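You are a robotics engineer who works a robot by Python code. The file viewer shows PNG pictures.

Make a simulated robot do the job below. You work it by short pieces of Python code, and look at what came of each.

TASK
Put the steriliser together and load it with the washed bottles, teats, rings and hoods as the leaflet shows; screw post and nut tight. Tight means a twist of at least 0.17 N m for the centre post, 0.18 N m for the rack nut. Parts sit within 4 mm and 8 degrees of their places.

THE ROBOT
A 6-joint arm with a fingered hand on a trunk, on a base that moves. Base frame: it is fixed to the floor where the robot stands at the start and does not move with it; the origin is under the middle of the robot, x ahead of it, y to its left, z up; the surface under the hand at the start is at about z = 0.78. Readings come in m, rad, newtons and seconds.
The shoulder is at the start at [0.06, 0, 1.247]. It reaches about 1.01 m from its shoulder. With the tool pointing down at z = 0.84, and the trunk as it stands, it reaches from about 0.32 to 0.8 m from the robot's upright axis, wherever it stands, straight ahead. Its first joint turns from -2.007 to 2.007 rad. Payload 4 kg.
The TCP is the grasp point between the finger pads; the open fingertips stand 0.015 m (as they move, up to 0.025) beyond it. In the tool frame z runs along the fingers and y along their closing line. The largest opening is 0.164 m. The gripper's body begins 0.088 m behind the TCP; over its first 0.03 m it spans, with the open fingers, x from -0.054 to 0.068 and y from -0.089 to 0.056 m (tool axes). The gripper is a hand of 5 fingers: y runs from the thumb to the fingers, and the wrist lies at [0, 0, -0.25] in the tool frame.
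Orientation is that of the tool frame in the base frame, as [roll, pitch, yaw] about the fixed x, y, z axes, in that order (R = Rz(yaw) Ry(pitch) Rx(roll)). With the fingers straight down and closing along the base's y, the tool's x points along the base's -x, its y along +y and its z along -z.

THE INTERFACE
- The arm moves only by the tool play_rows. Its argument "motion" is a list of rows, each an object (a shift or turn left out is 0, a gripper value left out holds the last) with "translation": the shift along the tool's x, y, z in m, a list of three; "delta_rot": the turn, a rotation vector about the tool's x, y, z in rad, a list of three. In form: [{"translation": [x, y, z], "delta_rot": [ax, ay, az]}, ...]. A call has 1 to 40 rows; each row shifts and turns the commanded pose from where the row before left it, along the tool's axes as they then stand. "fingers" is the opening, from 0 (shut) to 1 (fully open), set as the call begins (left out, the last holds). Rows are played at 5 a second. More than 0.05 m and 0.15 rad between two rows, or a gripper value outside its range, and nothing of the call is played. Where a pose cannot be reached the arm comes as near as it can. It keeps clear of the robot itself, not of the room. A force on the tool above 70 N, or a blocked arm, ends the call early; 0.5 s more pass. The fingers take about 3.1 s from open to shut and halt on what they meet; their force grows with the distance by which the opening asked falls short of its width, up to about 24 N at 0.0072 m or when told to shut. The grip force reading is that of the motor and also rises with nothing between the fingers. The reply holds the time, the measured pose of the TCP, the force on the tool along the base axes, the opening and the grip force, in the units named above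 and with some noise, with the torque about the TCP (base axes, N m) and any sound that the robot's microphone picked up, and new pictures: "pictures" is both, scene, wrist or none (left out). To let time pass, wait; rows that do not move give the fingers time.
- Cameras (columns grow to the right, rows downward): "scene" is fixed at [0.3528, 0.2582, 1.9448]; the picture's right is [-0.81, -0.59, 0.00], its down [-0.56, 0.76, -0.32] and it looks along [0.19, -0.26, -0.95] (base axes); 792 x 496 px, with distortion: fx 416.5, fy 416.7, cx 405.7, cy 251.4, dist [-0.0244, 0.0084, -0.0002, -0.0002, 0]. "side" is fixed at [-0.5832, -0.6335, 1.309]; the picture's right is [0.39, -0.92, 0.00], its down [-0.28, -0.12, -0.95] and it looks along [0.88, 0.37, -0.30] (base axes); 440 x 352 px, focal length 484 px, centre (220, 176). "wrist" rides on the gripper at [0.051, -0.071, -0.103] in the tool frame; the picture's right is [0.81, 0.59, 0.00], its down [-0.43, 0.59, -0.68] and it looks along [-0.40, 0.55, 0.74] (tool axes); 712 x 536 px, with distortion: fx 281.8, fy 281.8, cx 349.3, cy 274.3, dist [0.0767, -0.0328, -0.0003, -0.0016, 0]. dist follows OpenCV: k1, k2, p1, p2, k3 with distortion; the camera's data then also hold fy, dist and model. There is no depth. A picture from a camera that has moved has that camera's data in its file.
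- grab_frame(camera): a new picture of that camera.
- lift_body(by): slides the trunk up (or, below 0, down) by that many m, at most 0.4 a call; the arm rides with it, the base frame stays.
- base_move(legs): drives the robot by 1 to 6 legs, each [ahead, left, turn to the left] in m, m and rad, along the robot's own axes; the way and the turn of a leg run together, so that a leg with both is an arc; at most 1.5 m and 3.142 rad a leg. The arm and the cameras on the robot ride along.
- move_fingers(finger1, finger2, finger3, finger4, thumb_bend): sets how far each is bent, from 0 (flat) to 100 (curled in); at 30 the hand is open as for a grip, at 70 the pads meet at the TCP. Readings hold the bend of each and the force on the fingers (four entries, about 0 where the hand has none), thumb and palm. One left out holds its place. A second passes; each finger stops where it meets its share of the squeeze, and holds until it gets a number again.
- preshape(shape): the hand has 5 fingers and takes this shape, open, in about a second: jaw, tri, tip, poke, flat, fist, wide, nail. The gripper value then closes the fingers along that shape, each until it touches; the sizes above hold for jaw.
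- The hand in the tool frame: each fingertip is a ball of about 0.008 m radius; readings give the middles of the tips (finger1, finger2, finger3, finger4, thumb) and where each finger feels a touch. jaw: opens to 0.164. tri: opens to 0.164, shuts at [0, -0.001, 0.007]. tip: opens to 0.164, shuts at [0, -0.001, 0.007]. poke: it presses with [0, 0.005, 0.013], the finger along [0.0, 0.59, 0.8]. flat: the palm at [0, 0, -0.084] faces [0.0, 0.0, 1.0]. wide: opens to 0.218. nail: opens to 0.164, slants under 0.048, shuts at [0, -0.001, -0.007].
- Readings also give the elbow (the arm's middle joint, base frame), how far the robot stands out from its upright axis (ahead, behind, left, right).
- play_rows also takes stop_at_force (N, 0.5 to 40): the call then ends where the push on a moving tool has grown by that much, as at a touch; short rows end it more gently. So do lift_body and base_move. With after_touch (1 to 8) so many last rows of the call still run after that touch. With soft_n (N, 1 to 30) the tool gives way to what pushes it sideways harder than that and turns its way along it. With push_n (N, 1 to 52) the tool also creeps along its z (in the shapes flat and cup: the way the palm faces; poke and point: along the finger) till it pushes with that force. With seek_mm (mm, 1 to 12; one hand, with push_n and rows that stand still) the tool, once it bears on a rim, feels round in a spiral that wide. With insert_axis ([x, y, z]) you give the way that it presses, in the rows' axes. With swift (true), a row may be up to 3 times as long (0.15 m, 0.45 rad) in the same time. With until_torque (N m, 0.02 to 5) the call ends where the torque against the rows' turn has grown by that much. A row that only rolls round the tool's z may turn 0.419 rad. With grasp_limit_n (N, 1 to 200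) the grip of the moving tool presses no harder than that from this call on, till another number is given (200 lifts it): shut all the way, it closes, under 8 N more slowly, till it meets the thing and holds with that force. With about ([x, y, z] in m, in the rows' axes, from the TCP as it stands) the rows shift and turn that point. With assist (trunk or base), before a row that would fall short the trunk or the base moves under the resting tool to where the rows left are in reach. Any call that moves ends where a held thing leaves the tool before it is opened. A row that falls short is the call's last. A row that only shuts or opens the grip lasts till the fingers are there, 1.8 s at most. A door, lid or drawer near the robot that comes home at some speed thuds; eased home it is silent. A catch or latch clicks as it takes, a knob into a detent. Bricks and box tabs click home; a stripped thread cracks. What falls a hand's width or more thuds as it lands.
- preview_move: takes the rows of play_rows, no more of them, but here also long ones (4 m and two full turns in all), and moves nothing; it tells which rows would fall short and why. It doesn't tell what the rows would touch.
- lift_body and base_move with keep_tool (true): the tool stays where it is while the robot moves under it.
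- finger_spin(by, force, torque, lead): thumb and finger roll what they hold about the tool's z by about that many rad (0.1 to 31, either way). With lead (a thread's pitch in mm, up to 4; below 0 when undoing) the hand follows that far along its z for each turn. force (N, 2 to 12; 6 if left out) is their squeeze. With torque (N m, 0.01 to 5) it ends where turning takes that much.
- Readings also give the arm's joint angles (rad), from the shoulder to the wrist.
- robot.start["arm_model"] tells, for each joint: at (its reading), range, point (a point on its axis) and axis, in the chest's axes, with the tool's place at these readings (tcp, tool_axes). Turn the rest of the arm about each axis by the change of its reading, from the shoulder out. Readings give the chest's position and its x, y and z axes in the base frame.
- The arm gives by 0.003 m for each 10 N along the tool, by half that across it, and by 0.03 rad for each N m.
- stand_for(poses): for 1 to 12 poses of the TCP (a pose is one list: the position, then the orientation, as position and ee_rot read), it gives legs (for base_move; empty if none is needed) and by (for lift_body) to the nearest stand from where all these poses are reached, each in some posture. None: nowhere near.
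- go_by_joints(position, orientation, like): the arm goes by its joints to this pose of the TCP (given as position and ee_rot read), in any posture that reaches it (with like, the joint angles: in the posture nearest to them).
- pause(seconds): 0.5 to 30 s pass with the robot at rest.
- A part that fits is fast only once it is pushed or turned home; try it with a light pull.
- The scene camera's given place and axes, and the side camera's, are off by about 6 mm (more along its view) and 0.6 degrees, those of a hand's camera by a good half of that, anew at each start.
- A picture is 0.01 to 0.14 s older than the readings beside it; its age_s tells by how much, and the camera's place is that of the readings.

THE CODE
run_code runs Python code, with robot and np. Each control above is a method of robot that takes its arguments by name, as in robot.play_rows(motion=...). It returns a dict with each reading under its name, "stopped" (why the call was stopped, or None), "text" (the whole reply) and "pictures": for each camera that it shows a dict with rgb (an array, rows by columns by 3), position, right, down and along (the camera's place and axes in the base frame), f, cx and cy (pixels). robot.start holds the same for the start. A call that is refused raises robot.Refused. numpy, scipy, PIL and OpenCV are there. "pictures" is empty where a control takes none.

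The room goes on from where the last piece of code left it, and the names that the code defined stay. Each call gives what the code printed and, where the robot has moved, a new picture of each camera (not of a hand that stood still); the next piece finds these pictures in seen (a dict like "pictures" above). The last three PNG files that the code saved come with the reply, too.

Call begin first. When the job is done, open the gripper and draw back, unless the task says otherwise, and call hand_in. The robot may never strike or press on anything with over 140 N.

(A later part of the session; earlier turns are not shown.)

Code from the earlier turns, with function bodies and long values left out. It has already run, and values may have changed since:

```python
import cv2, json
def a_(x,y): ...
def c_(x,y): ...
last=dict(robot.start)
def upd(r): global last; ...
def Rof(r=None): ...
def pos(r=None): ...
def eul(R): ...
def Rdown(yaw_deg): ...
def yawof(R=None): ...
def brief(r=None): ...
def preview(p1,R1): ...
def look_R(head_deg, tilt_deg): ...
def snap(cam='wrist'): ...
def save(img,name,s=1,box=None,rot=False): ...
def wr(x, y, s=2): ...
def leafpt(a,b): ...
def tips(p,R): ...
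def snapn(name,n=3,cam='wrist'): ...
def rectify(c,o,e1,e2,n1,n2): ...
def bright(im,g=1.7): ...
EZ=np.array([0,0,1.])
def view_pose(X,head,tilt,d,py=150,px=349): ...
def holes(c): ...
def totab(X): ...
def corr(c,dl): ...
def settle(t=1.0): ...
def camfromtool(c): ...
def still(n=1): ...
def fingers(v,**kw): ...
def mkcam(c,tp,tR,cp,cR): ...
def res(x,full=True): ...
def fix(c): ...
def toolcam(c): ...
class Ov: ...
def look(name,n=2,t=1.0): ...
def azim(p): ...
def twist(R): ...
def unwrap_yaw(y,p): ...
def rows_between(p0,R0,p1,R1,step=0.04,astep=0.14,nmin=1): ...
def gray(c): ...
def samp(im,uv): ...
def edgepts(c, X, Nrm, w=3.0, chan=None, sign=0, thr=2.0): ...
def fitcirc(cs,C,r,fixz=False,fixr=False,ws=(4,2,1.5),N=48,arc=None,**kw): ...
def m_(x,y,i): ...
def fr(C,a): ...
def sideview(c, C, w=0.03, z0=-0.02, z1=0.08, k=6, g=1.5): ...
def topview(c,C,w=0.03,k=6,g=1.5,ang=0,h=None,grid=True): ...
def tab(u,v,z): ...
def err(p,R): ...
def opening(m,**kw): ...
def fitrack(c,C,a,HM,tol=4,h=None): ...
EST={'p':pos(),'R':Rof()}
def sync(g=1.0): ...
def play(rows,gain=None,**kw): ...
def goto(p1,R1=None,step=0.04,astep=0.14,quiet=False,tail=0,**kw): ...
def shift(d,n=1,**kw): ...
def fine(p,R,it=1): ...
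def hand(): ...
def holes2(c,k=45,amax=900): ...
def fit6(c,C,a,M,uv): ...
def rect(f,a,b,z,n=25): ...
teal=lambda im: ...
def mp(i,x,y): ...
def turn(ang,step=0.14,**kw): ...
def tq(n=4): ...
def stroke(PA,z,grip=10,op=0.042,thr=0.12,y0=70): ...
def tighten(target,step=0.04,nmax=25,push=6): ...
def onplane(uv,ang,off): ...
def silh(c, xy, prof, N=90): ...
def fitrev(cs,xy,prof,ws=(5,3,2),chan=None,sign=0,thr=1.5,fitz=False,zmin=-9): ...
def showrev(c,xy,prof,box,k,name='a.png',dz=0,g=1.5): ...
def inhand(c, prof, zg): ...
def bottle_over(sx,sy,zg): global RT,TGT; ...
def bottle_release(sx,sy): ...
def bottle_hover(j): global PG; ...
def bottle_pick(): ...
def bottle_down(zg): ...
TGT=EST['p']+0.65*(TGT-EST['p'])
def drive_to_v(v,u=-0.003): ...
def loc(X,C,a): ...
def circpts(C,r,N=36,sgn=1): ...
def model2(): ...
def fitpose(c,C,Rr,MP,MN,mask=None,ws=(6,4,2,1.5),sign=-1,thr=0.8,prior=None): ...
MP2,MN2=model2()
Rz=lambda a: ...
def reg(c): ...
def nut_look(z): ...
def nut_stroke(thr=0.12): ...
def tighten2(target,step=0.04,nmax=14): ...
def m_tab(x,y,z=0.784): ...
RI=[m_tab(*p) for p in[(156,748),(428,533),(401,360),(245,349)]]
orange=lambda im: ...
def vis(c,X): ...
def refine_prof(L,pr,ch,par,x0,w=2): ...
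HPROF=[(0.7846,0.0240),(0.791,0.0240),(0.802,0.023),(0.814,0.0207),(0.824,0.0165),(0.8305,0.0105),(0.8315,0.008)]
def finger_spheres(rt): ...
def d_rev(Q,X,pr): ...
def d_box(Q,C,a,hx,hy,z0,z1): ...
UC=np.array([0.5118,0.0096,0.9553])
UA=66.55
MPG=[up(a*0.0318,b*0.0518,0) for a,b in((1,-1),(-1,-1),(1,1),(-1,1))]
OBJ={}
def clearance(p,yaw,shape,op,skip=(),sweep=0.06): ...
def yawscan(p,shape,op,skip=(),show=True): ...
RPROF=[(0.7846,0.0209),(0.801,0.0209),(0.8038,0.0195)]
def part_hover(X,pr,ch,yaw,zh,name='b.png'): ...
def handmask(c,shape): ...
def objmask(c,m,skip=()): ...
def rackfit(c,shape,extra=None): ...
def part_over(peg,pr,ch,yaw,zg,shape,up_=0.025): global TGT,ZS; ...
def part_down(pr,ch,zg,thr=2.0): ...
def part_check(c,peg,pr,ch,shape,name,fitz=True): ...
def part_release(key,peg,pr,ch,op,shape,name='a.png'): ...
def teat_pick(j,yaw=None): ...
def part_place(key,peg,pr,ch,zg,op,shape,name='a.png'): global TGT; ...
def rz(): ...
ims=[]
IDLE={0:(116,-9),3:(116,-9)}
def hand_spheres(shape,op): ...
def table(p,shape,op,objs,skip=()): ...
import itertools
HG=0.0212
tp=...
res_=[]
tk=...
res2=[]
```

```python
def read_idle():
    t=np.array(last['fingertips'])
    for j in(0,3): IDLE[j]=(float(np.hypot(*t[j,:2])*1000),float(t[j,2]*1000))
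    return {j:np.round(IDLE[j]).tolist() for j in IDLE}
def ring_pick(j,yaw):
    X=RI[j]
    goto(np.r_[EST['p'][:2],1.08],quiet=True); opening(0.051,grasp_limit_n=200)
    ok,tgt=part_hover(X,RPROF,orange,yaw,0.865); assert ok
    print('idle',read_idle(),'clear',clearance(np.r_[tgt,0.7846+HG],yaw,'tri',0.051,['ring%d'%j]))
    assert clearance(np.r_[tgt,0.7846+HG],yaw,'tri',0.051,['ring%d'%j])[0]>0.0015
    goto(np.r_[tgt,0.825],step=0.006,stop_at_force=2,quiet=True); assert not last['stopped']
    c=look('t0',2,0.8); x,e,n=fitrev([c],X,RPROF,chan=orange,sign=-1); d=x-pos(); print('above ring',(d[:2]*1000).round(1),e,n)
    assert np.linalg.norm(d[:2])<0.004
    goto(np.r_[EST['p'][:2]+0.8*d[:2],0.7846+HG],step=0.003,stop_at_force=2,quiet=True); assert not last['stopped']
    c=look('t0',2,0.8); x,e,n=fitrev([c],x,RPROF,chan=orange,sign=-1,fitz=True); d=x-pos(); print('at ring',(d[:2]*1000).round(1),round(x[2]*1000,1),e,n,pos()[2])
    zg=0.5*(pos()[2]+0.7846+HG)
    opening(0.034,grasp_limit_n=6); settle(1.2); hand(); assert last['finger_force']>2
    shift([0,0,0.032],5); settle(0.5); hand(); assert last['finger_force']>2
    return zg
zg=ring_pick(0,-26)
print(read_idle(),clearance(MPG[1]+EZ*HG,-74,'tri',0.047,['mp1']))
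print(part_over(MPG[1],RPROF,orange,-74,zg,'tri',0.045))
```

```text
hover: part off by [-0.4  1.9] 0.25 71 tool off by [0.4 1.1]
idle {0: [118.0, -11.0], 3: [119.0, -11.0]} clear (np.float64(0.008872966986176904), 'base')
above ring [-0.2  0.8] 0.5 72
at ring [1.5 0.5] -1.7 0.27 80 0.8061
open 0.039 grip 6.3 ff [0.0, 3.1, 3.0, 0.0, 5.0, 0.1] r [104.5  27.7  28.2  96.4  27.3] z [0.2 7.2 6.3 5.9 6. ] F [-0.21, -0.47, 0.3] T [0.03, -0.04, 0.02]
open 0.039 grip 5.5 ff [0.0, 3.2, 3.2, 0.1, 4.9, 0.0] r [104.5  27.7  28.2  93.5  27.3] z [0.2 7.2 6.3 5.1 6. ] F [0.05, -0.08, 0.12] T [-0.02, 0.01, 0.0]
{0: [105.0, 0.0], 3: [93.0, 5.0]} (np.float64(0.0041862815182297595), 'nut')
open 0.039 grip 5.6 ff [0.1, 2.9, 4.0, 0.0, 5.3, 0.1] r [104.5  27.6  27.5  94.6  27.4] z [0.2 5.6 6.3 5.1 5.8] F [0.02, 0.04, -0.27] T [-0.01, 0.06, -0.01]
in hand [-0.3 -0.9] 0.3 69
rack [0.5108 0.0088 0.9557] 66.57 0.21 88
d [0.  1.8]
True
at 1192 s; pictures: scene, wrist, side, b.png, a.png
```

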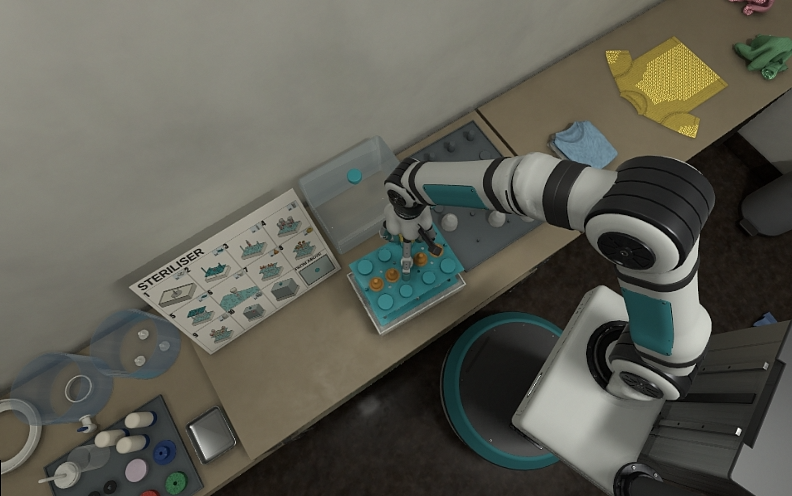

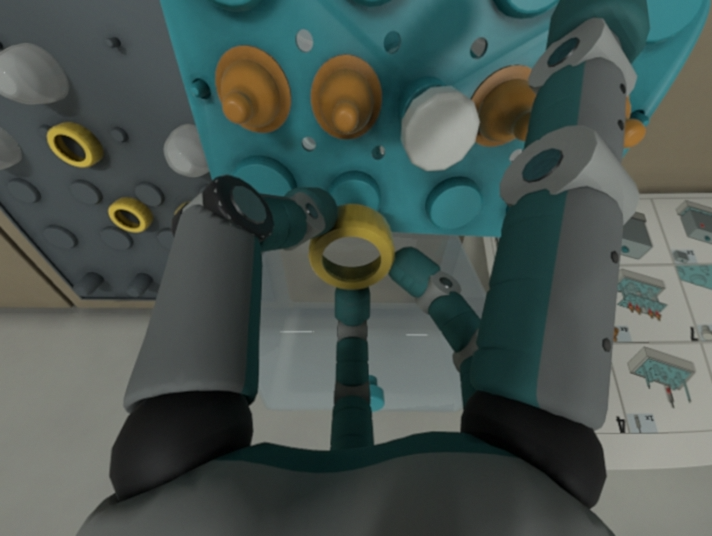

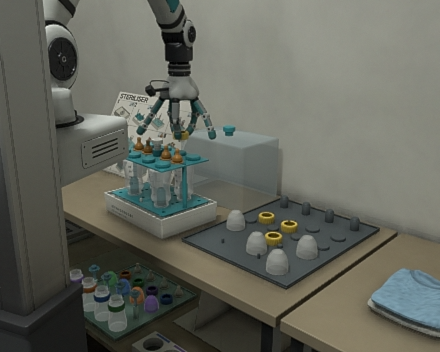

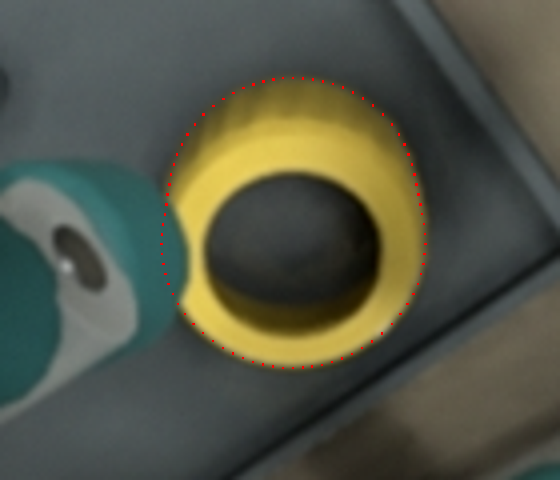

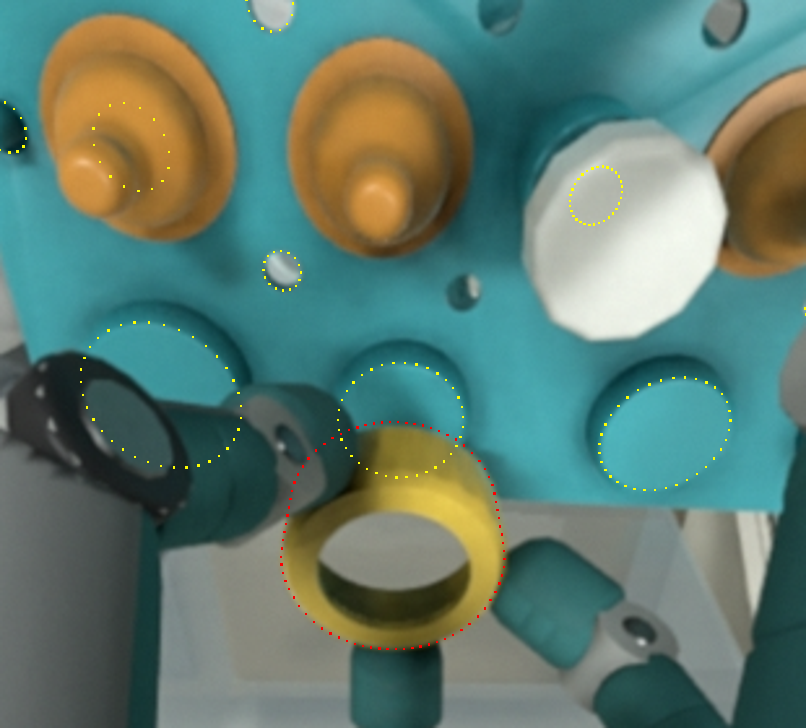

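```python
def idle_spheres(r,z):
    t=np.linspace(0,1,15); rad=np.interp(t,[0,0.5,0.79,1],[12,12,9.5,8.5])
    return np.c_[47+(r-47)*t,-92+(z+92)*t,rad]/1000
def hand_spheres(shape,op):
    rt=op*500+8; S_=[]
    for j,a in enumerate([-18,54,126,198,270]):
        a=np.radians(a)
        if shape=='tri' and j in(0,3):
            r,z=IDLE[j]; f=np.r_[idle_spheres(118,-10),idle_spheres(r,z),idle_spheres((r+118)/2+0.5,(z-10)/2+0.5)]
        else: f=finger_spheres(rt)
        S_.append(np.c_[f[:,0]*np.cos(a),f[:,0]*np.sin(a),f[:,1],f[:,2]])
    S_.append([[0,0,-0.115,0.05],[0,0,-0.16,0.05],[0.055,-0.076,-0.11,0.025],[0.035,-0.05,-0.13,0.012]])
    return np.concatenate(S_)
print(read_idle())
for y in(-84,-80,-76,-74,-70,-66,-62,-58): print(y,clearance(MPG[1]+EZ*HG,y,'tri',0.047,['mp1']))
# does a lighter squeeze let the idle fingers back out?
opening(0.0365,grasp_limit_n=3); settle(1.5); hand()
```

```text
{0: [105.0, 0.0], 3: [95.0, 5.0]}
-84 (np.float64(0.0038914330129108856), 'teat1')
-80 (np.float64(0.0024886199510370556), 'nut')
-76 (np.float64(0.0015679001327177332), 'nut')
-74 (np.float64(0.0013854805952099244), 'nut')
-70 (np.float64(0.0015667362235935178), 'nut')
-66 (np.float64(0.0024858673016786483), 'nut')
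-62 (np.float64(0.004148235301820494), 'nut')
-58 (np.float64(0.006494672225074679), 'nut')
open 0.0391 grip 3.2 ff [0.0, 1.2, 2.1, 0.0, 2.6, 0.1] r [107.2  28.   27.5 106.6  27.1] z [-2.5  7.6  6.3 -1.8  7.7] F [0.1, 0.11, -0.19] T [0.04, -0.01, 0.04]
at 1194 s; pictures: scene, wrist, side
```

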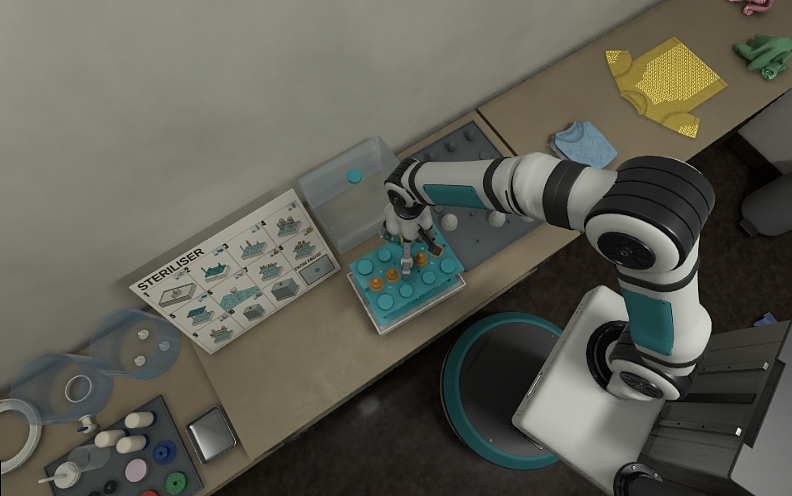

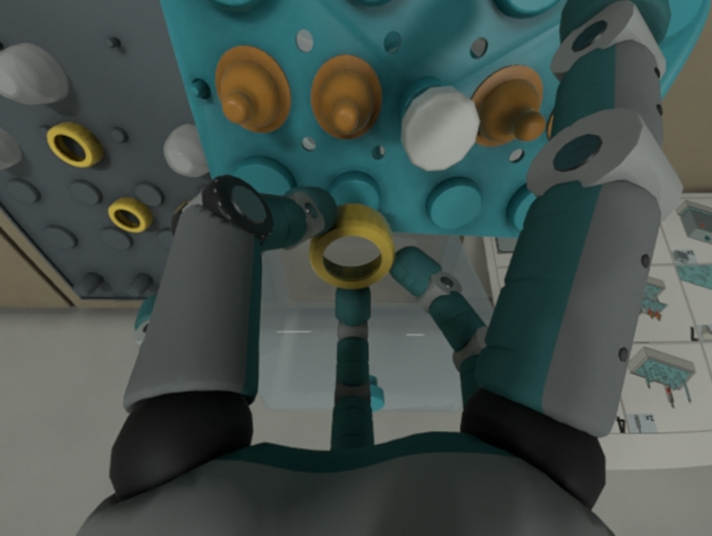

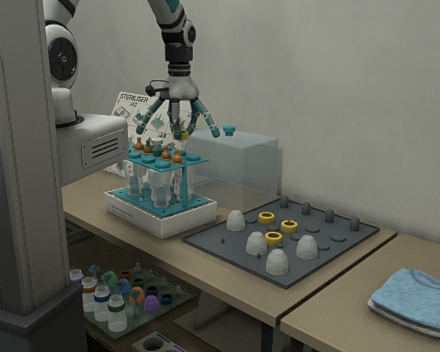

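```python
opening(0.0365,grasp_limit_n=1.8); settle(1.5); hand()
def search(idle,done=()):
    IDLE[0]=IDLE[3]=idle
    tp={j:table(MPG[j]+EZ*HG,'tri',0.047,{'ring%d'%i:(MPG[i],RPROF) for i in range(4)},['ring%d'%j,'mp%d'%j]) for j in range(4)}
    res_=[]
    for perm in itertools.permutations(range(4)):
        pl=[]
        for i,j in enumerate(perm):
            ys,b,bn,o_=tp[j]; d=np.min([b]+[o_['ring%d'%q] for q in perm[:i]],0); k=np.argmax(d); pl.append((j,int(ys[k]),round(float(d[k])*1000,1),bn[k]))
        res_.append((min(q[2] for q in pl),round(sum(q[2] for q in pl),1),pl))
    for r_ in sorted(res_,reverse=True)[:4]: print(r_)
search((107,-2)); search((112,-5.5))
```

```text
open 0.0401 grip 2.0 ff [0.1, 0.9, 1.5, 0.1, 1.9, 0.0] r [110.7  26.9  28.7 110.7  27.1] z [-5.1  6.6  6.  -4.9  7.7] F [0.07, 0.27, -0.2] T [0.03, 0.02, 0.01]
(2.4, 16.9, [(2, -238, 7.7, 'mp3'), (3, 36, 2.7, 'teat1'), (0, -24, 4.1, 'lid'), (1, -86, 2.4, 'teat1')])
(2.1, 19.5, [(3, 10, 7.7, 'lp3'), (0, -170, 7.3, 'lp0'), (2, -46, 2.1, 'lp2'), (1, -86, 2.4, 'teat1')])
(2.1, 19.5, [(0, -170, 7.7, 'lp0'), (3, -206, 7.3, 'lp3'), (2, -46, 2.1, 'lp2'), (1, -86, 2.4, 'teat1')])
(2.1, 16.3, [(3, 10, 7.7, 'lp3'), (2, -46, 2.1, 'lp2'), (0, -24, 4.1, 'lid'), (1, -86, 2.4, 'teat1')])
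(2.7, 17.8, [(2, -26, 7.7, 'mp3'), (3, 36, 2.7, 'teat1'), (0, -168, 4.6, 'mp1'), (1, -86, 2.8, 'teat1')])
(2.1, 20.5, [(0, -162, 7.9, 'mp1'), (3, 10, 7.7, 'lp3'), (2, -46, 2.1, 'lp2'), (1, -86, 2.8, 'teat1')])
(2.1, 20.3, [(3, -200, 7.7, 'mp2'), (0, -170, 7.7, 'lp0'), (2, -46, 2.1, 'lp2'), (1, -86, 2.8, 'teat1')])
(2.1, 17.2, [(3, -200, 7.7, 'mp2'), (2, -46, 2.1, 'lp2'), (0, -168, 4.6, 'mp1'), (1, -86, 2.8, 'teat1')])
at 1196 s; pictures: scene, wrist, side
```

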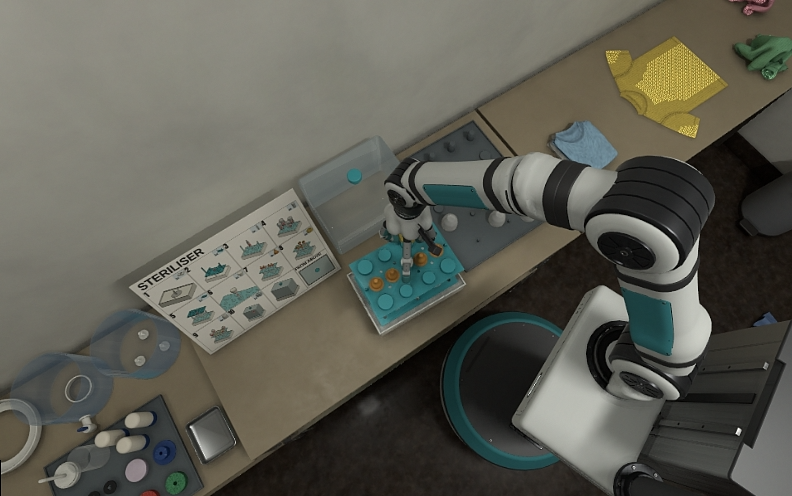

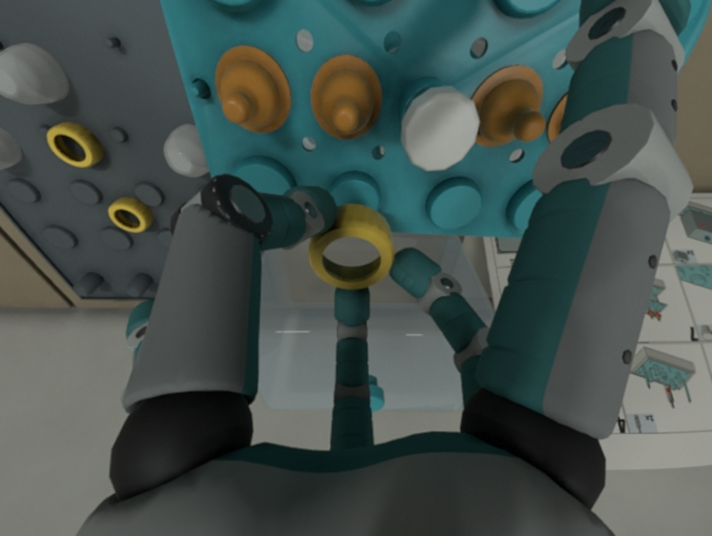

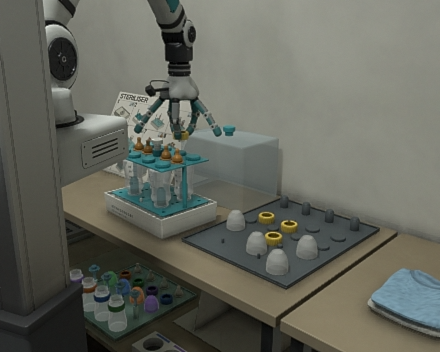

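```python
def ring_over(j,yaw,zg):
    opening(0.0365,grasp_limit_n=3); settle(0.5)
    if EST['p'][2]>0.95: goto(np.r_[EST['p'][:2],1.085],quiet=True)
    ok=part_over(MPG[j],RPROF,orange,yaw,zg,'tri',0.05)
    opening(0.0365,grasp_limit_n=1.9); settle(1.2); hand()
    print(read_idle(),[(y,round(clearance(np.r_[TGT,UC[2]+HG],y,'tri',0.047,['mp%d'%j])[0]*1000,1),clearance(np.r_[TGT,UC[2]+HG],y,'tri',0.047,['mp%d'%j])[1]) for y in(yaw-4,yaw,yaw+4)])
    return ok
def part_over(peg,pr,ch,yaw,zg,shape,up_=0.025):
    global TGT,ZS
    R=Rdown(yaw); h=zg-pr[0][0]
    if EST['p'][2]<0.9: goto(np.r_[EST['p'][:2],0.90],step=0.02,quiet=True)
    goto(np.r_[EST['p'][:2],1.085],step=0.03,quiet=True)
    goto(np.r_[peg[:2],1.085],R,step=0.03,astep=0.1,quiet=True)
    p=peg+EZ*(h+up_); goto(p,R,step=0.015,quiet=True); fine(p,R)
    return part_aim(peg,pr,ch,zg,shape)
def part_aim(peg,pr,ch,zg,shape):
    global TGT,ZS
    h=zg-pr[0][0]
    c=look('pv',2,0); hand(); pr2=[(z+pos()[2]-zg,r) for z,r in pr]
    x,e,n=fitrev([c],pos(),pr2,chan=ch,sign=-1); print('in hand',((x-pos())[:2]*1000).round(1),e,n)
    sl=silh(c,x,[(z,r+0.002) for z,r in pr2])[2]
    C,a,e2,n2=rackfit(c,shape,sl); print('rack',C,round(a,2),e2,n2)
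    pg=fr(C,a)(*loc(peg,UC,UA)); d=(pg-x)[:2]; print('d',(d*1000).round(1))
    o=Ov(c,(200,40,510,320),2.6,1.6)
    for q in o.px(silh(c,x,pr2)[2]): o.d.rectangle([q[0]-.7,q[1]-.7,q[0]+.7,q[1]+.7],fill='red')
    o.dots(C+MP2@Rz(a).T,'yellow'); o.save('a.png')
    TGT=EST['p'][:2]+d; ZS=EST['p'][2]+(C[2]+h-pos()[2])
    return e<0.8 and n>35 and n2>40 and e2<0.6 and np.linalg.norm(d)<0.005 and abs(C[2]-UC[2])<0.003
def ring_down(j,zg):
    global TGT,ZS
    goto(np.r_[TGT,ZS+0.014],step=0.005,quiet=True,stop_at_force=1.8); assert not last['stopped']
    settle(0.7); z0=ZS; t0=TGT.copy()
    ok=part_aim(MPG[j],RPROF,orange,zg,'tri')
    if not ok: TGT,ZS=t0,z0
    else: TGT=0.3*t0+0.7*TGT; ZS=0.5*(ZS+z0)
    goto(np.r_[TGT,ZS+0.011],quiet=True); settle(0.5)
    goto(np.r_[TGT,ZS-0.0003],step=0.0015,stop_at_force=1.8,quiet=True); c=look('pd',2,0.7); hand(); print('z vs plan mm',round((pos()[2]-ZS)*1000,1))
    return part_check(c,MPG[j],RPROF,orange,'tri','b.png')
assert ring_over(2,-26,zg)
d=ring_down(2,zg)
```

```text
open 0.0378 grip 2.6 ff [0.1, 1.8, 1.9, 0.0, 2.5, 0.1] r [106.5  27.2  28.9 107.3  27.1] z [-2.4  6.7  6.6 -1.1  7.7] F [-0.18, 0.1, -0.1] T [-0.02, -0.01, -0.01]
in hand [1. 0.] 0.73 67
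rack [0.5107 0.0107 0.9557] 66.51 0.33 188
d [-1.   0.4]
open 0.04 grip 1.9 ff [0.1, 1.0, 1.4, 0.0, 1.8, 0.0] r [110.3  28.4  29.8 110.6  27.4] z [-4.2  5.7  6.  -5.4  5.4] F [-0.07, 0.13, -0.23] T [0.03, 0.01, -0.02]
{0: [110.0, -4.0], 3: [111.0, -5.0]} [(-30, np.float64(6.7), 'nut'), (-26, np.float64(7.8), 'mp3'), (-22, np.float64(7.5), 'lp2')]
open 0.04 grip 2.2 ff [0.1, 0.9, 1.4, 0.0, 1.9, 0.1] r [111.   28.4  29.8 111.8  27.4] z [-5.1  5.7  6.  -4.8  5.4] F [0.17, 0.3, -0.13] T [-0.02, -0.01, -0.01]
in hand [ 0.5 -0.5] 0.46 69
rack [0.5113 0.0108 0.9563] 66.47 0.44 135
d [0.9 0.6]
open 0.0395 grip 1.8 ff [0.0, 0.9, 1.5, 0.0, 1.9, 0.1] r [111.   27.7  29.1 111.   27. ] z [-5.1  6.8  5.5 -4.7  6.2] F [0.14, 0.16, -0.2] T [0.01, 0.0, -0.03]
z vs plan mm 0.5
check: off peg mm [-0.  -0.3] 0.53 68 | rack [0.5123 0.0111 0.9569] 0.3 114
at 1211 s; pictures: scene, wrist, side, a.png, b.png
```

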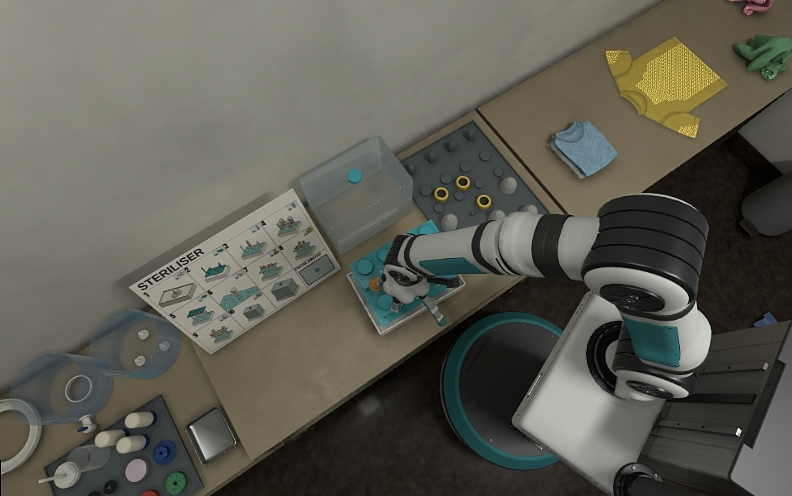

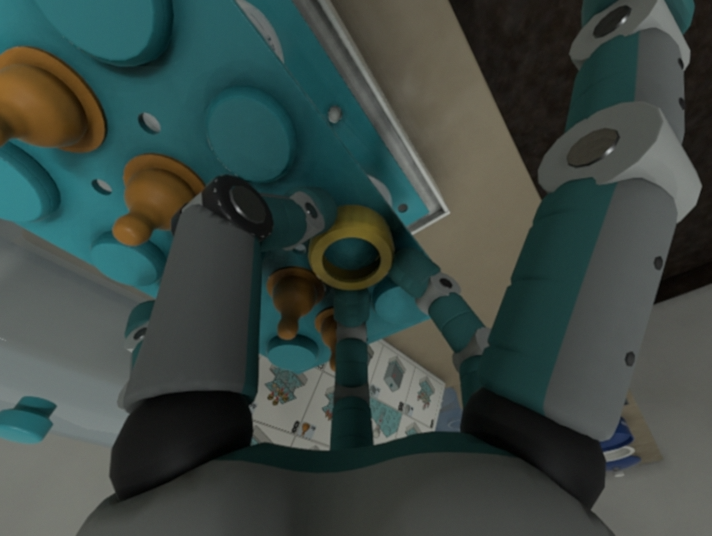

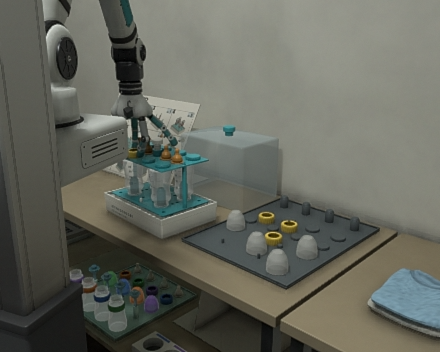

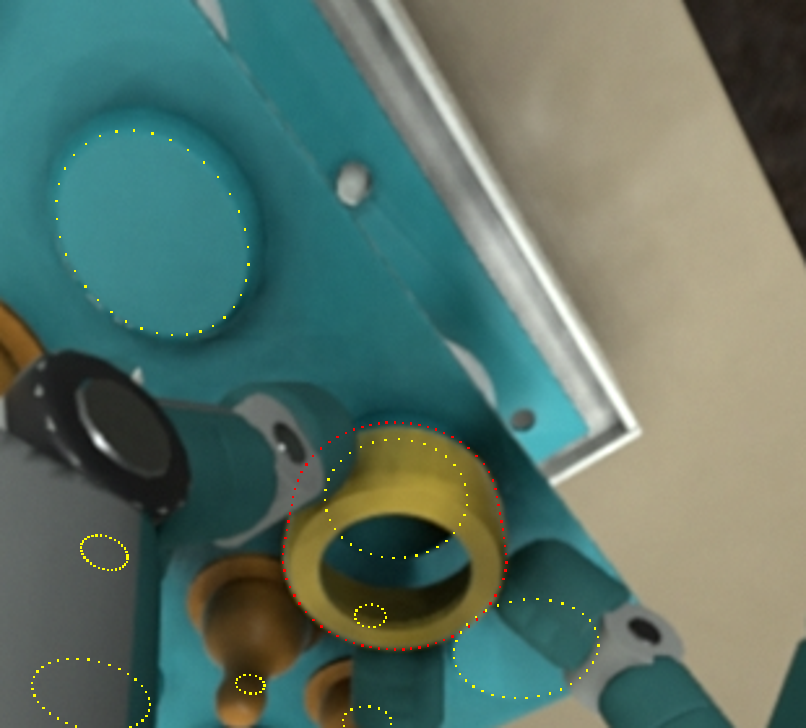

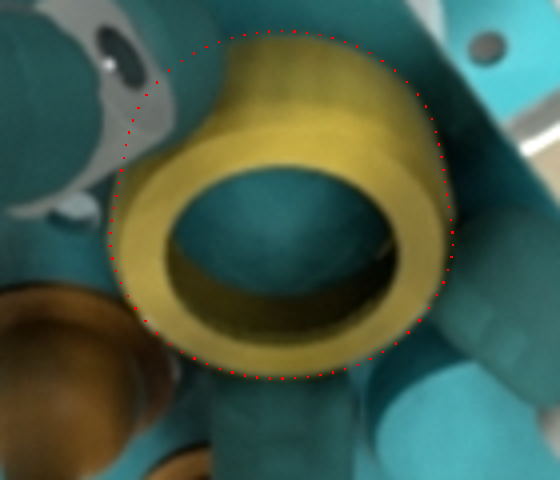

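```python
part_release('ring0',MPG[2],RPROF,orange,0.047,'tri')
print(pos(), yawof())
```

```text
check: off peg mm [0.5 0.2] 0.26 67 | rack [0.5119 0.0108 0.9565] 0.27 191
[0.4755 0.0603 1.0322] -25.819323736890027
at 1217 s; pictures: scene, wrist, side, a.png
```

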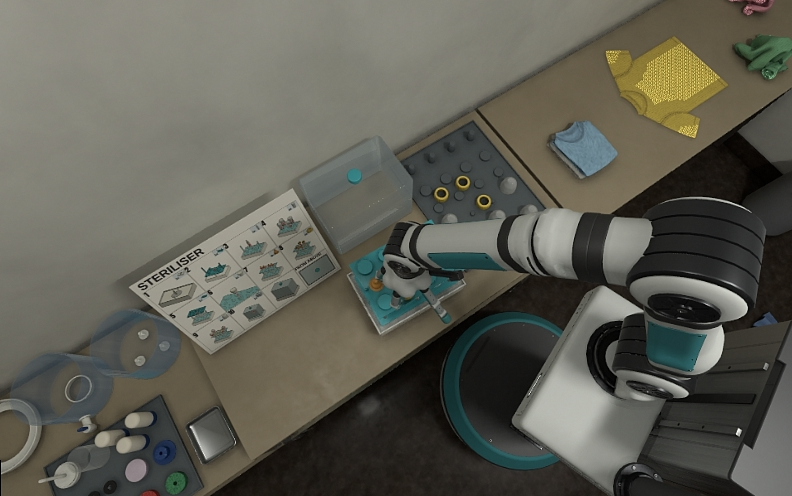

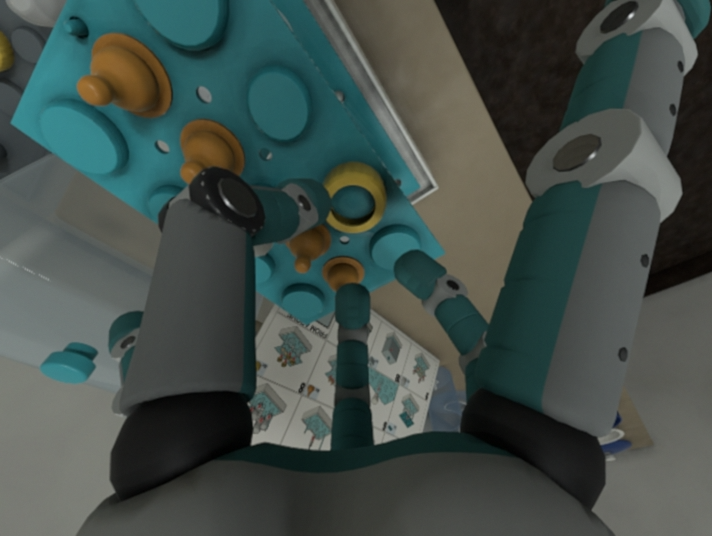

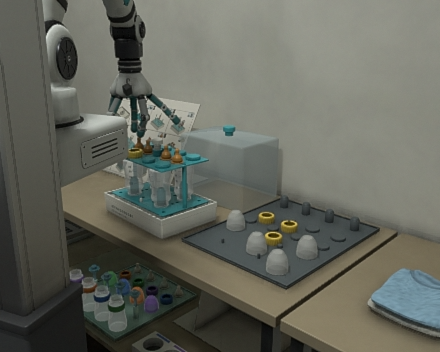

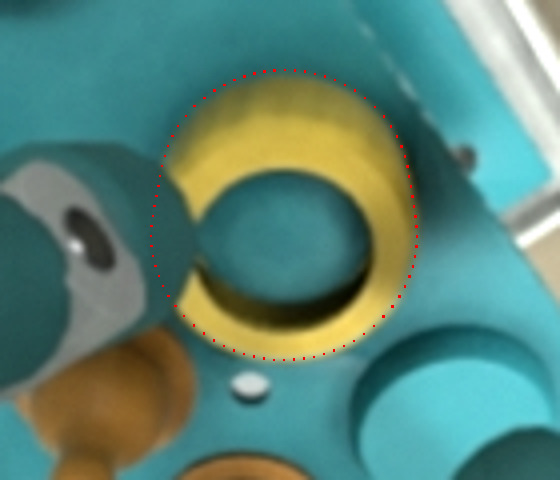

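```python
print(OBJ.keys(), IDLE, RPROF, HPROF)
IDLE[0]=(107,-2); IDLE[3]=(107,-2)
for j in (1,2,3):
    print('ring',j); yawscan(np.r_[RI[j][:2],0.7846+HG],'tri',0.051,['ring%d'%j])
for j in (0,1,3):
    print('peg',j); yawscan(np.r_[MPG[j][:2],UC[2]+HG],'tri',0.047,['mp%d'%j])
```

```text
dict_keys(['teat0', 'hood0', 'sp0', 'mp0', 'lp0', 'matpeg0', 'disc0', 'disc20', 'teat1', 'hood1', 'sp1', 'mp1', 'lp1', 'matpeg1', 'disc1', 'disc21', 'teat2', 'hood2', 'sp2', 'mp2', 'lp2', 'matpeg2', 'disc2', 'disc22', 'teat3', 'hood3', 'sp3', 'mp3', 'lp3', 'matpeg3', 'disc3', 'disc23', 'nut', 'rod0', 'rod1', 'stub0', 'stub1', 'pin0', 'pin1', 'ring0', 'ring1', 'ring2', 'ring3']) {0: (110.30330910720674, -4.2), 3: (110.62603671830605, -5.4)} [(0.7846, 0.0209), (0.801, 0.0209), (0.8038, 0.0195)] [(0.7846, 0.024), (0.791, 0.024), (0.802, 0.023), (0.814, 0.0207), (0.824, 0.0165), (0.8305, 0.0105), (0.8315, 0.008)]
ring 1
    [(-72, np.float64(3.7), 'stub1'), (-156, np.float64(3.2), 'stub1'), (-224, np.float64(3.6), 'hood1'), (-12, np.float64(3.2), 'stub1')]
ring 2
    [(-76, np.float64(3.9), 'disc22'), (-220, np.float64(3.9), 'disc22'), (24, np.float64(2.5), 'hood2'), (-188, np.float64(0.9), 'disc22')]
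ring 3
    [(-80, np.float64(3.1), 'disc0'), (28, np.float64(3.8), 'disc20'), (-224, np.float64(3.1), 'disc0')]
peg 0
    [(-164, np.float64(5.7), 'nut'), (-24, np.float64(4.8), 'lid'), (-144, np.float64(4.3), 'teat0')]
peg 1
    [(-56, np.float64(7.3), 'lp1'), (-200, np.float64(6.7), 'lid'), (-88, np.float64(0.9), 'teat0'), (-232, np.float64(0.9), 'teat0')]
peg 3
    [(36, np.float64(3.1), 'ring0'), (-180, np.float64(1.9), 'lp3'), (-8, np.float64(1.4), 'ring0'), (-224, np.float64(1.4), 'ring0')]
at 1217 s; pictures: none, as the robot has not moved
```

```python
def ring_pick(j,yaw):
    X=RI[j]
    goto(np.r_[EST['p'][:2],1.08],quiet=True); opening(0.051,grasp_limit_n=200)
    ok,tgt=part_hover(X,RPROF,orange,yaw,0.865); assert ok
    print('idle',read_idle()); IDLE[0]=IDLE[3]=(107,-2)
    cl=clearance(np.r_[tgt,0.7846+HG],yaw,'tri',0.051,['ring%d'%j]); print('clear',cl)
    assert cl[0]>0.0015
    goto(np.r_[tgt,0.825],step=0.006,stop_at_force=2,quiet=True); assert not last['stopped']
    c=look('t0',2,0.8); x,e,n=fitrev([c],X,RPROF,chan=orange,sign=-1); d=x-pos(); print('above ring',(d[:2]*1000).round(1),e,n)
    assert np.linalg.norm(d[:2])<0.004
    goto(np.r_[EST['p'][:2]+0.8*d[:2],0.7846+HG],step=0.003,stop_at_force=2,quiet=True); assert not last['stopped']
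    c=look('t0',2,0.8); x,e,n=fitrev([c],x,RPROF,chan=orange,sign=-1,fitz=True); d=x-pos(); print('at ring',(d[:2]*1000).round(1),round(x[2]*1000,1),e,n,pos()[2])
    zg=0.5*(pos()[2]+0.7846+HG)
    opening(0.0355,grasp_limit_n=2.8); settle(2.0); hand(); assert last['finger_force']>1.5
    shift([0,0,0.032],5); settle(0.5); hand(); assert last['finger_force']>1.5
    return zg
zg=ring_pick(3,-222); print(zg)
```

```text
hover: part off by [0.3 0.6] 0.25 71 tool off by [-0.7  0. ]
idle {0: [117.0, -10.0], 3: [117.0, -11.0]}
clear (np.float64(0.0037348085018011727), 'disc0')
above ring [ 1.1 -0.1] 0.46 71
at ring [-0.3 -0.1] -1.1 0.37 80 0.8055
open 0.0387 grip 3.1 ff [0.0, 1.7, 2.2, 0.0, 3.0, 0.0] r [108.4  29.1  28.1 106.7  26.8] z [-2.8  7.1  5.5 -1.8  6.5] F [-0.31, 0.25, 0.35] T [0.01, -0.02, -0.01]
open 0.0386 grip 2.5 ff [0.0, 1.8, 2.1, 0.1, 2.8, 0.0] r [108.4  28.7  28.1 106.7  26.8] z [-2.8  6.3  5.5 -1.8  6.5] F [0.01, 0.15, 0.22] T [-0.01, -0.04, 0.0]
0.8056500000000001
at 1240 s; pictures: scene, wrist, side, b.png
```

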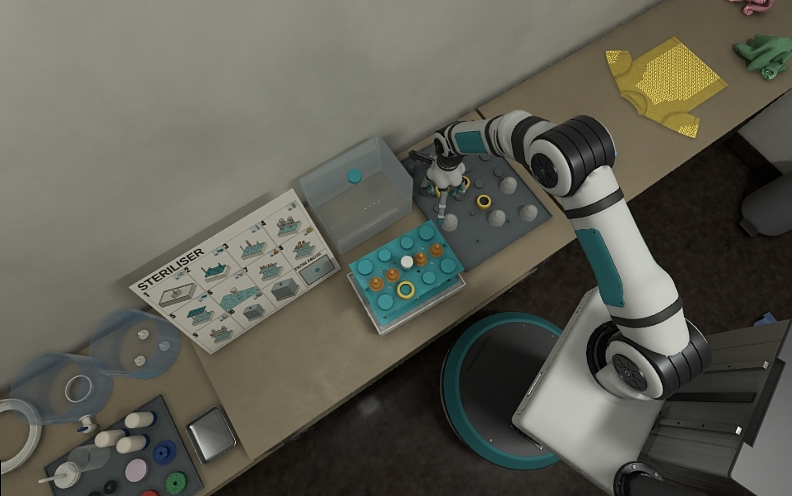

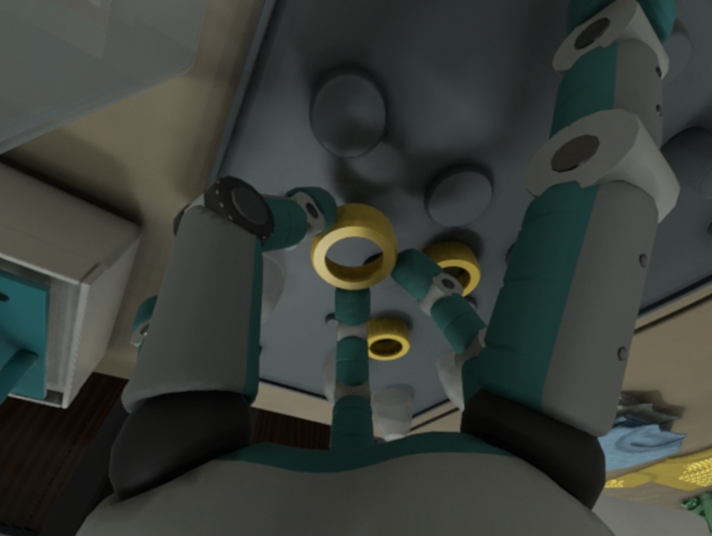

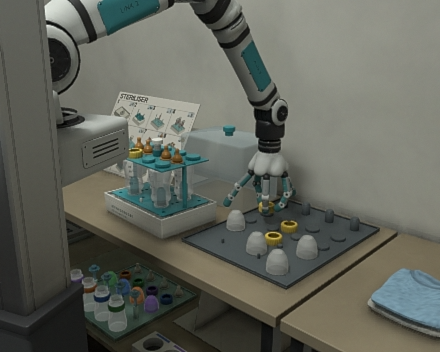

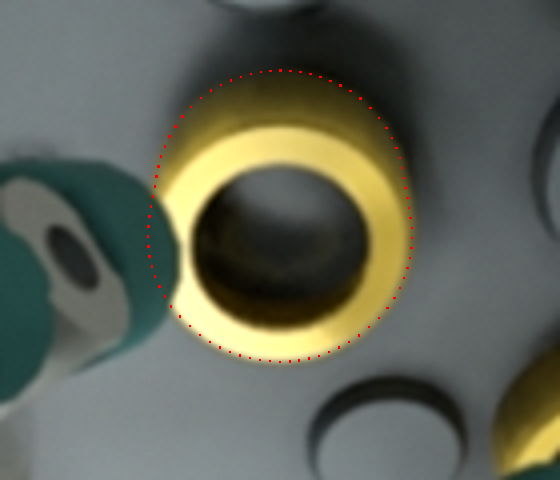

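```python
OBJ.pop('ring3')
ok=ring_over(3,36,zg); print(ok,TGT,ZS)
```

```text
open 0.0396 grip 3.1 ff [0.0, 1.8, 2.2, 0.0, 3.0, 0.1] r [105.7  28.5  27.2 105.7  26.8] z [-1.9  6.5  7.3 -1.8  6.5] F [0.01, -0.23, 0.02] T [0.0, 0.03, -0.02]
in hand [-0.7  0.3] 0.52 68
rack [0.5122 0.0095 0.9551] 66.61 0.24 163
d [1.1 0.8]
open 0.0396 grip 2.0 ff [0.0, 1.4, 1.8, 0.0, 2.6, 0.0] r [113.1  28.5  27.8 111.   26.8] z [-6.4  6.5  7.3 -5.3  6.5] F [0.02, 0.2, -0.01] T [0.0, 0.0, -0.01]
{0: [113.0, -6.0], 3: [111.0, -5.0]} [(32, np.float64(0.3), 'ring0'), (36, np.float64(2.1), 'ring0'), (40, np.float64(-0.0), 'teat1')]
True [0.4527 0.0016] 0.9771262873683663
at 1259 s; pictures: scene, wrist, side, a.png
```

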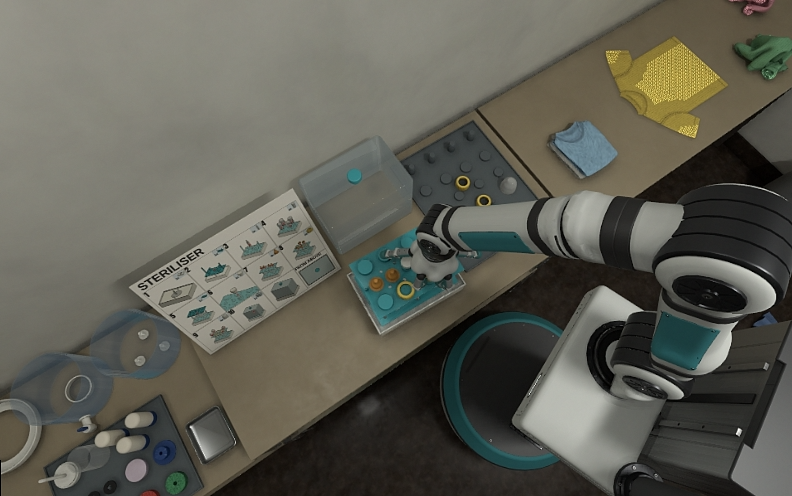

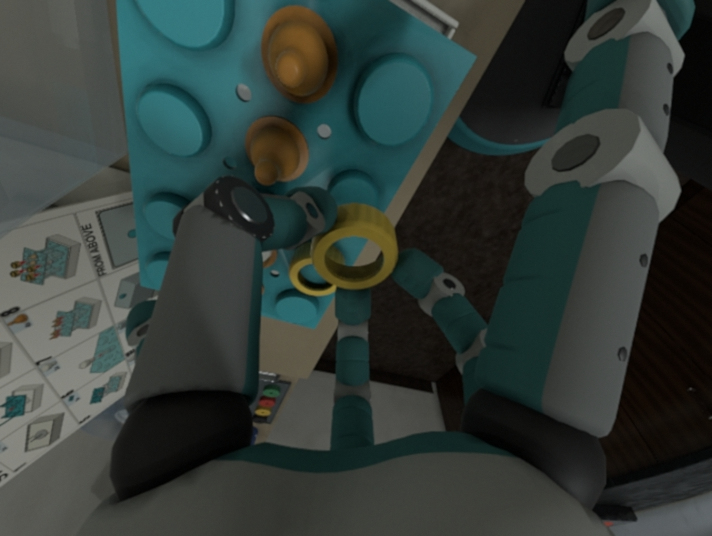

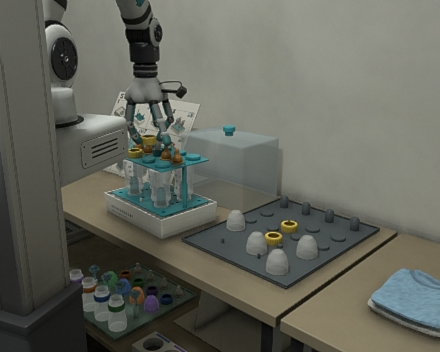

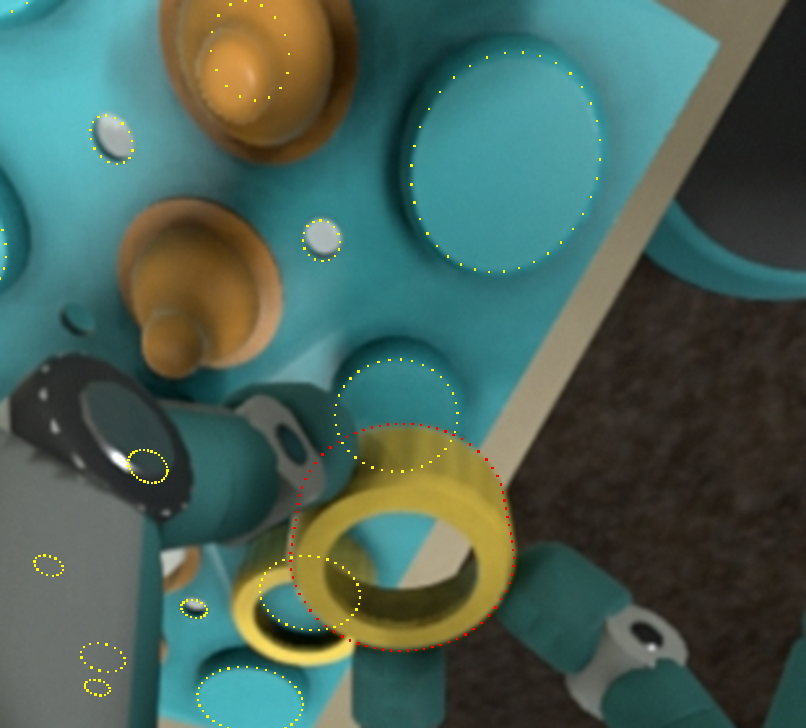

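```python
d=ring_down(3,zg); print(d,last['stopped'])
```

```text
open 0.0387 grip 1.8 ff [0.1, 1.2, 1.9, 0.0, 2.4, 0.0] r [113.1  29.7  27.8 111.   26.8] z [-6.4  7.1  7.3 -5.3  6.5] F [0.01, -0.21, -0.03] T [0.02, -0.04, -0.02]
in hand [-0.5  0. ] 0.49 70
rack [0.5116 0.011  0.9567] 66.54 0.25 129
d [-0.4  0.2]
open 0.0382 grip 1.9 ff [0.1, 1.8, 1.6, 0.0, 2.6, 0.0] r [113.1  28.1  27.8 111.   26.8] z [-6.4  6.3  7.3 -5.3  6.5] F [-0.18, 0.32, -0.15] T [0.0, 0.0, 0.01]
z vs plan mm -0.3
check: off peg mm [ 0.2 -0.5] 0.56 69 | rack [0.5121 0.0105 0.9561] 0.3 116
[ 0.0002 -0.0005] None
at 1266 s; pictures: scene, wrist, side, a.png, b.png
```

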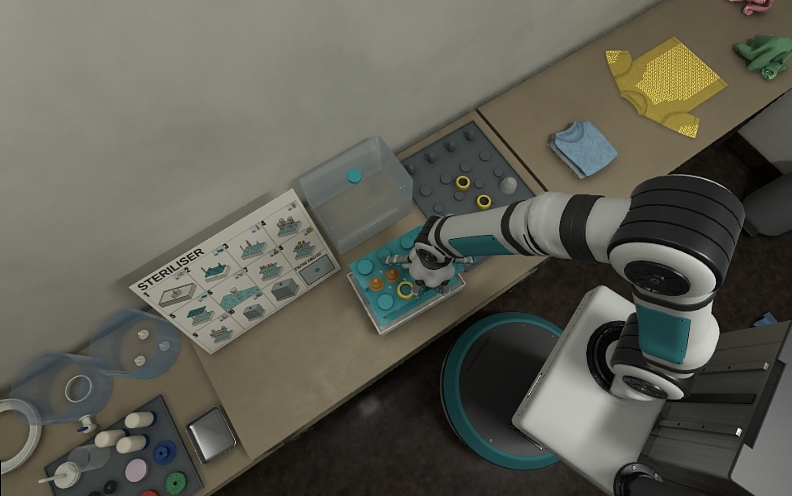

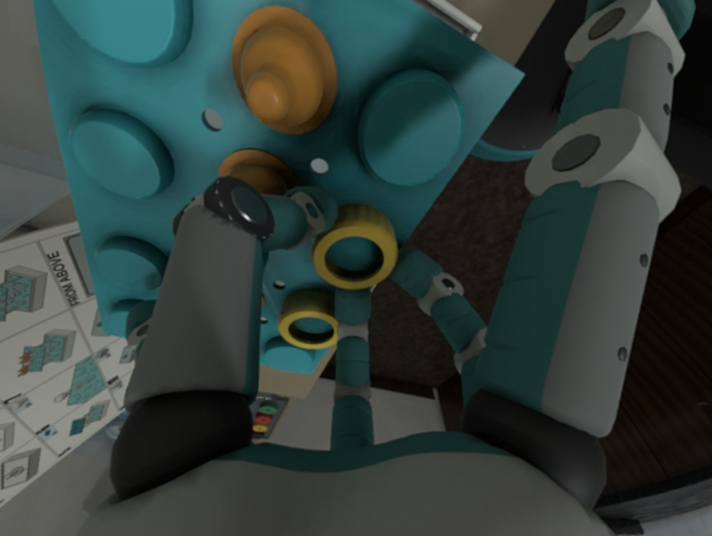

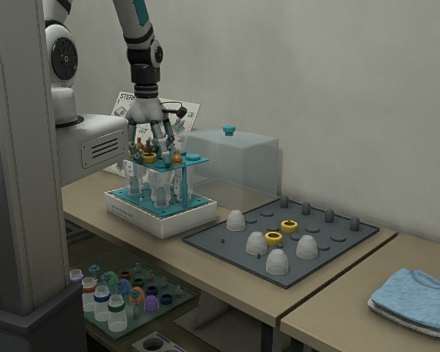

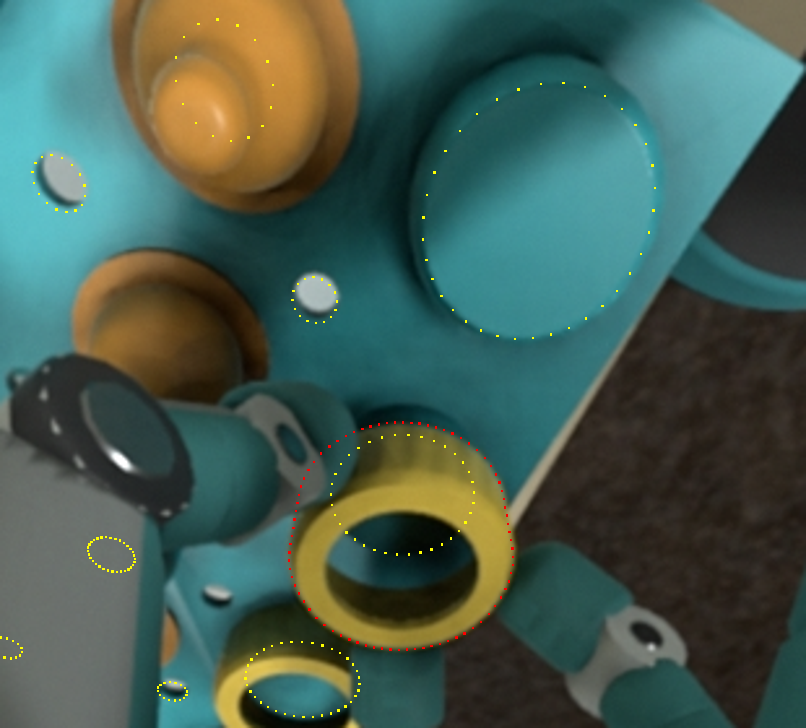

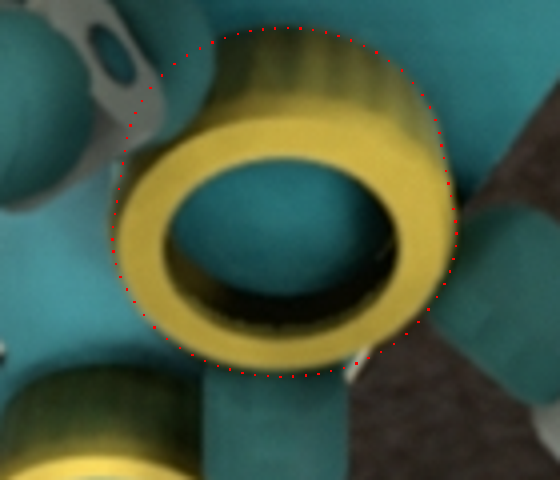

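```python
part_release('ring3',MPG[3],RPROF,orange,0.046,'tri')
IDLE[0]=IDLE[3]=(107,-2)
yawscan(np.r_[RI[2][:2],0.7846+HG],'tri',0.051,['ring2'])
zg=ring_pick(2,-220); print(zg); OBJ.pop('ring2')
IDLE[0]=IDLE[3]=(111,-5)
for j in (0,1):
    print('peg',j); yawscan(np.r_[MPG[j][:2],UC[2]+HG],'tri',0.047,['mp%d'%j])
```

```text
check: off peg mm [ 0.3 -0.3] 0.28 68 | rack [0.511  0.0115 0.9565] 0.2 147
    [(-76, np.float64(3.9), 'disc22'), (-220, np.float64(3.9), 'disc22'), (24, np.float64(2.5), 'hood2'), (-188, np.float64(0.9), 'disc22')]
hover: part off by [ 0.4 -0.4] 0.23 71 tool off by [ 0.5 -0.4]
idle {0: [116.0, -8.0], 3: [118.0, -10.0]}
clear (np.float64(0.0038476274655700957), 'disc22')
above ring [ 1.1 -0.1] 0.29 72
at ring [-0.8  0.3] -0.6 0.38 80 0.8059
open 0.0391 grip 2.2 ff [0.1, 1.8, 1.5, 0.0, 2.8, 0.1] r [109.4  28.1  28.7 109.4  27.6] z [-2.9  7.   6.8 -2.8  6.9] F [-0.11, 0.01, 0.04] T [0.01, 0.0, 0.01]
open 0.0392 grip 2.5 ff [0.0, 1.7, 2.1, 0.0, 2.9, 0.0] r [109.4  28.6  28.4 109.4  27.6] z [-2.9  6.9  6.3 -2.8  6.9] F [0.25, 0.06, -0.39] T [0.0, -0.03, -0.01]
0.8058500000000001
peg 0
    [(-24, np.float64(4.6), 'ring3'), (-168, np.float64(4.6), 'ring3'), (-140, np.float64(1.6), 'teat0'), (-56, np.float64(0.3), 'lp0')]
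peg 1
    [(-60, np.float64(3.1), 'ring0'), (-204, np.float64(3.1), 'ring0'), (-88, np.float64(1.3), 'teat1'), (-28, np.float64(0.4), 'lp1')]
at 1294 s; pictures: scene, wrist, side, a.png, b.png
```

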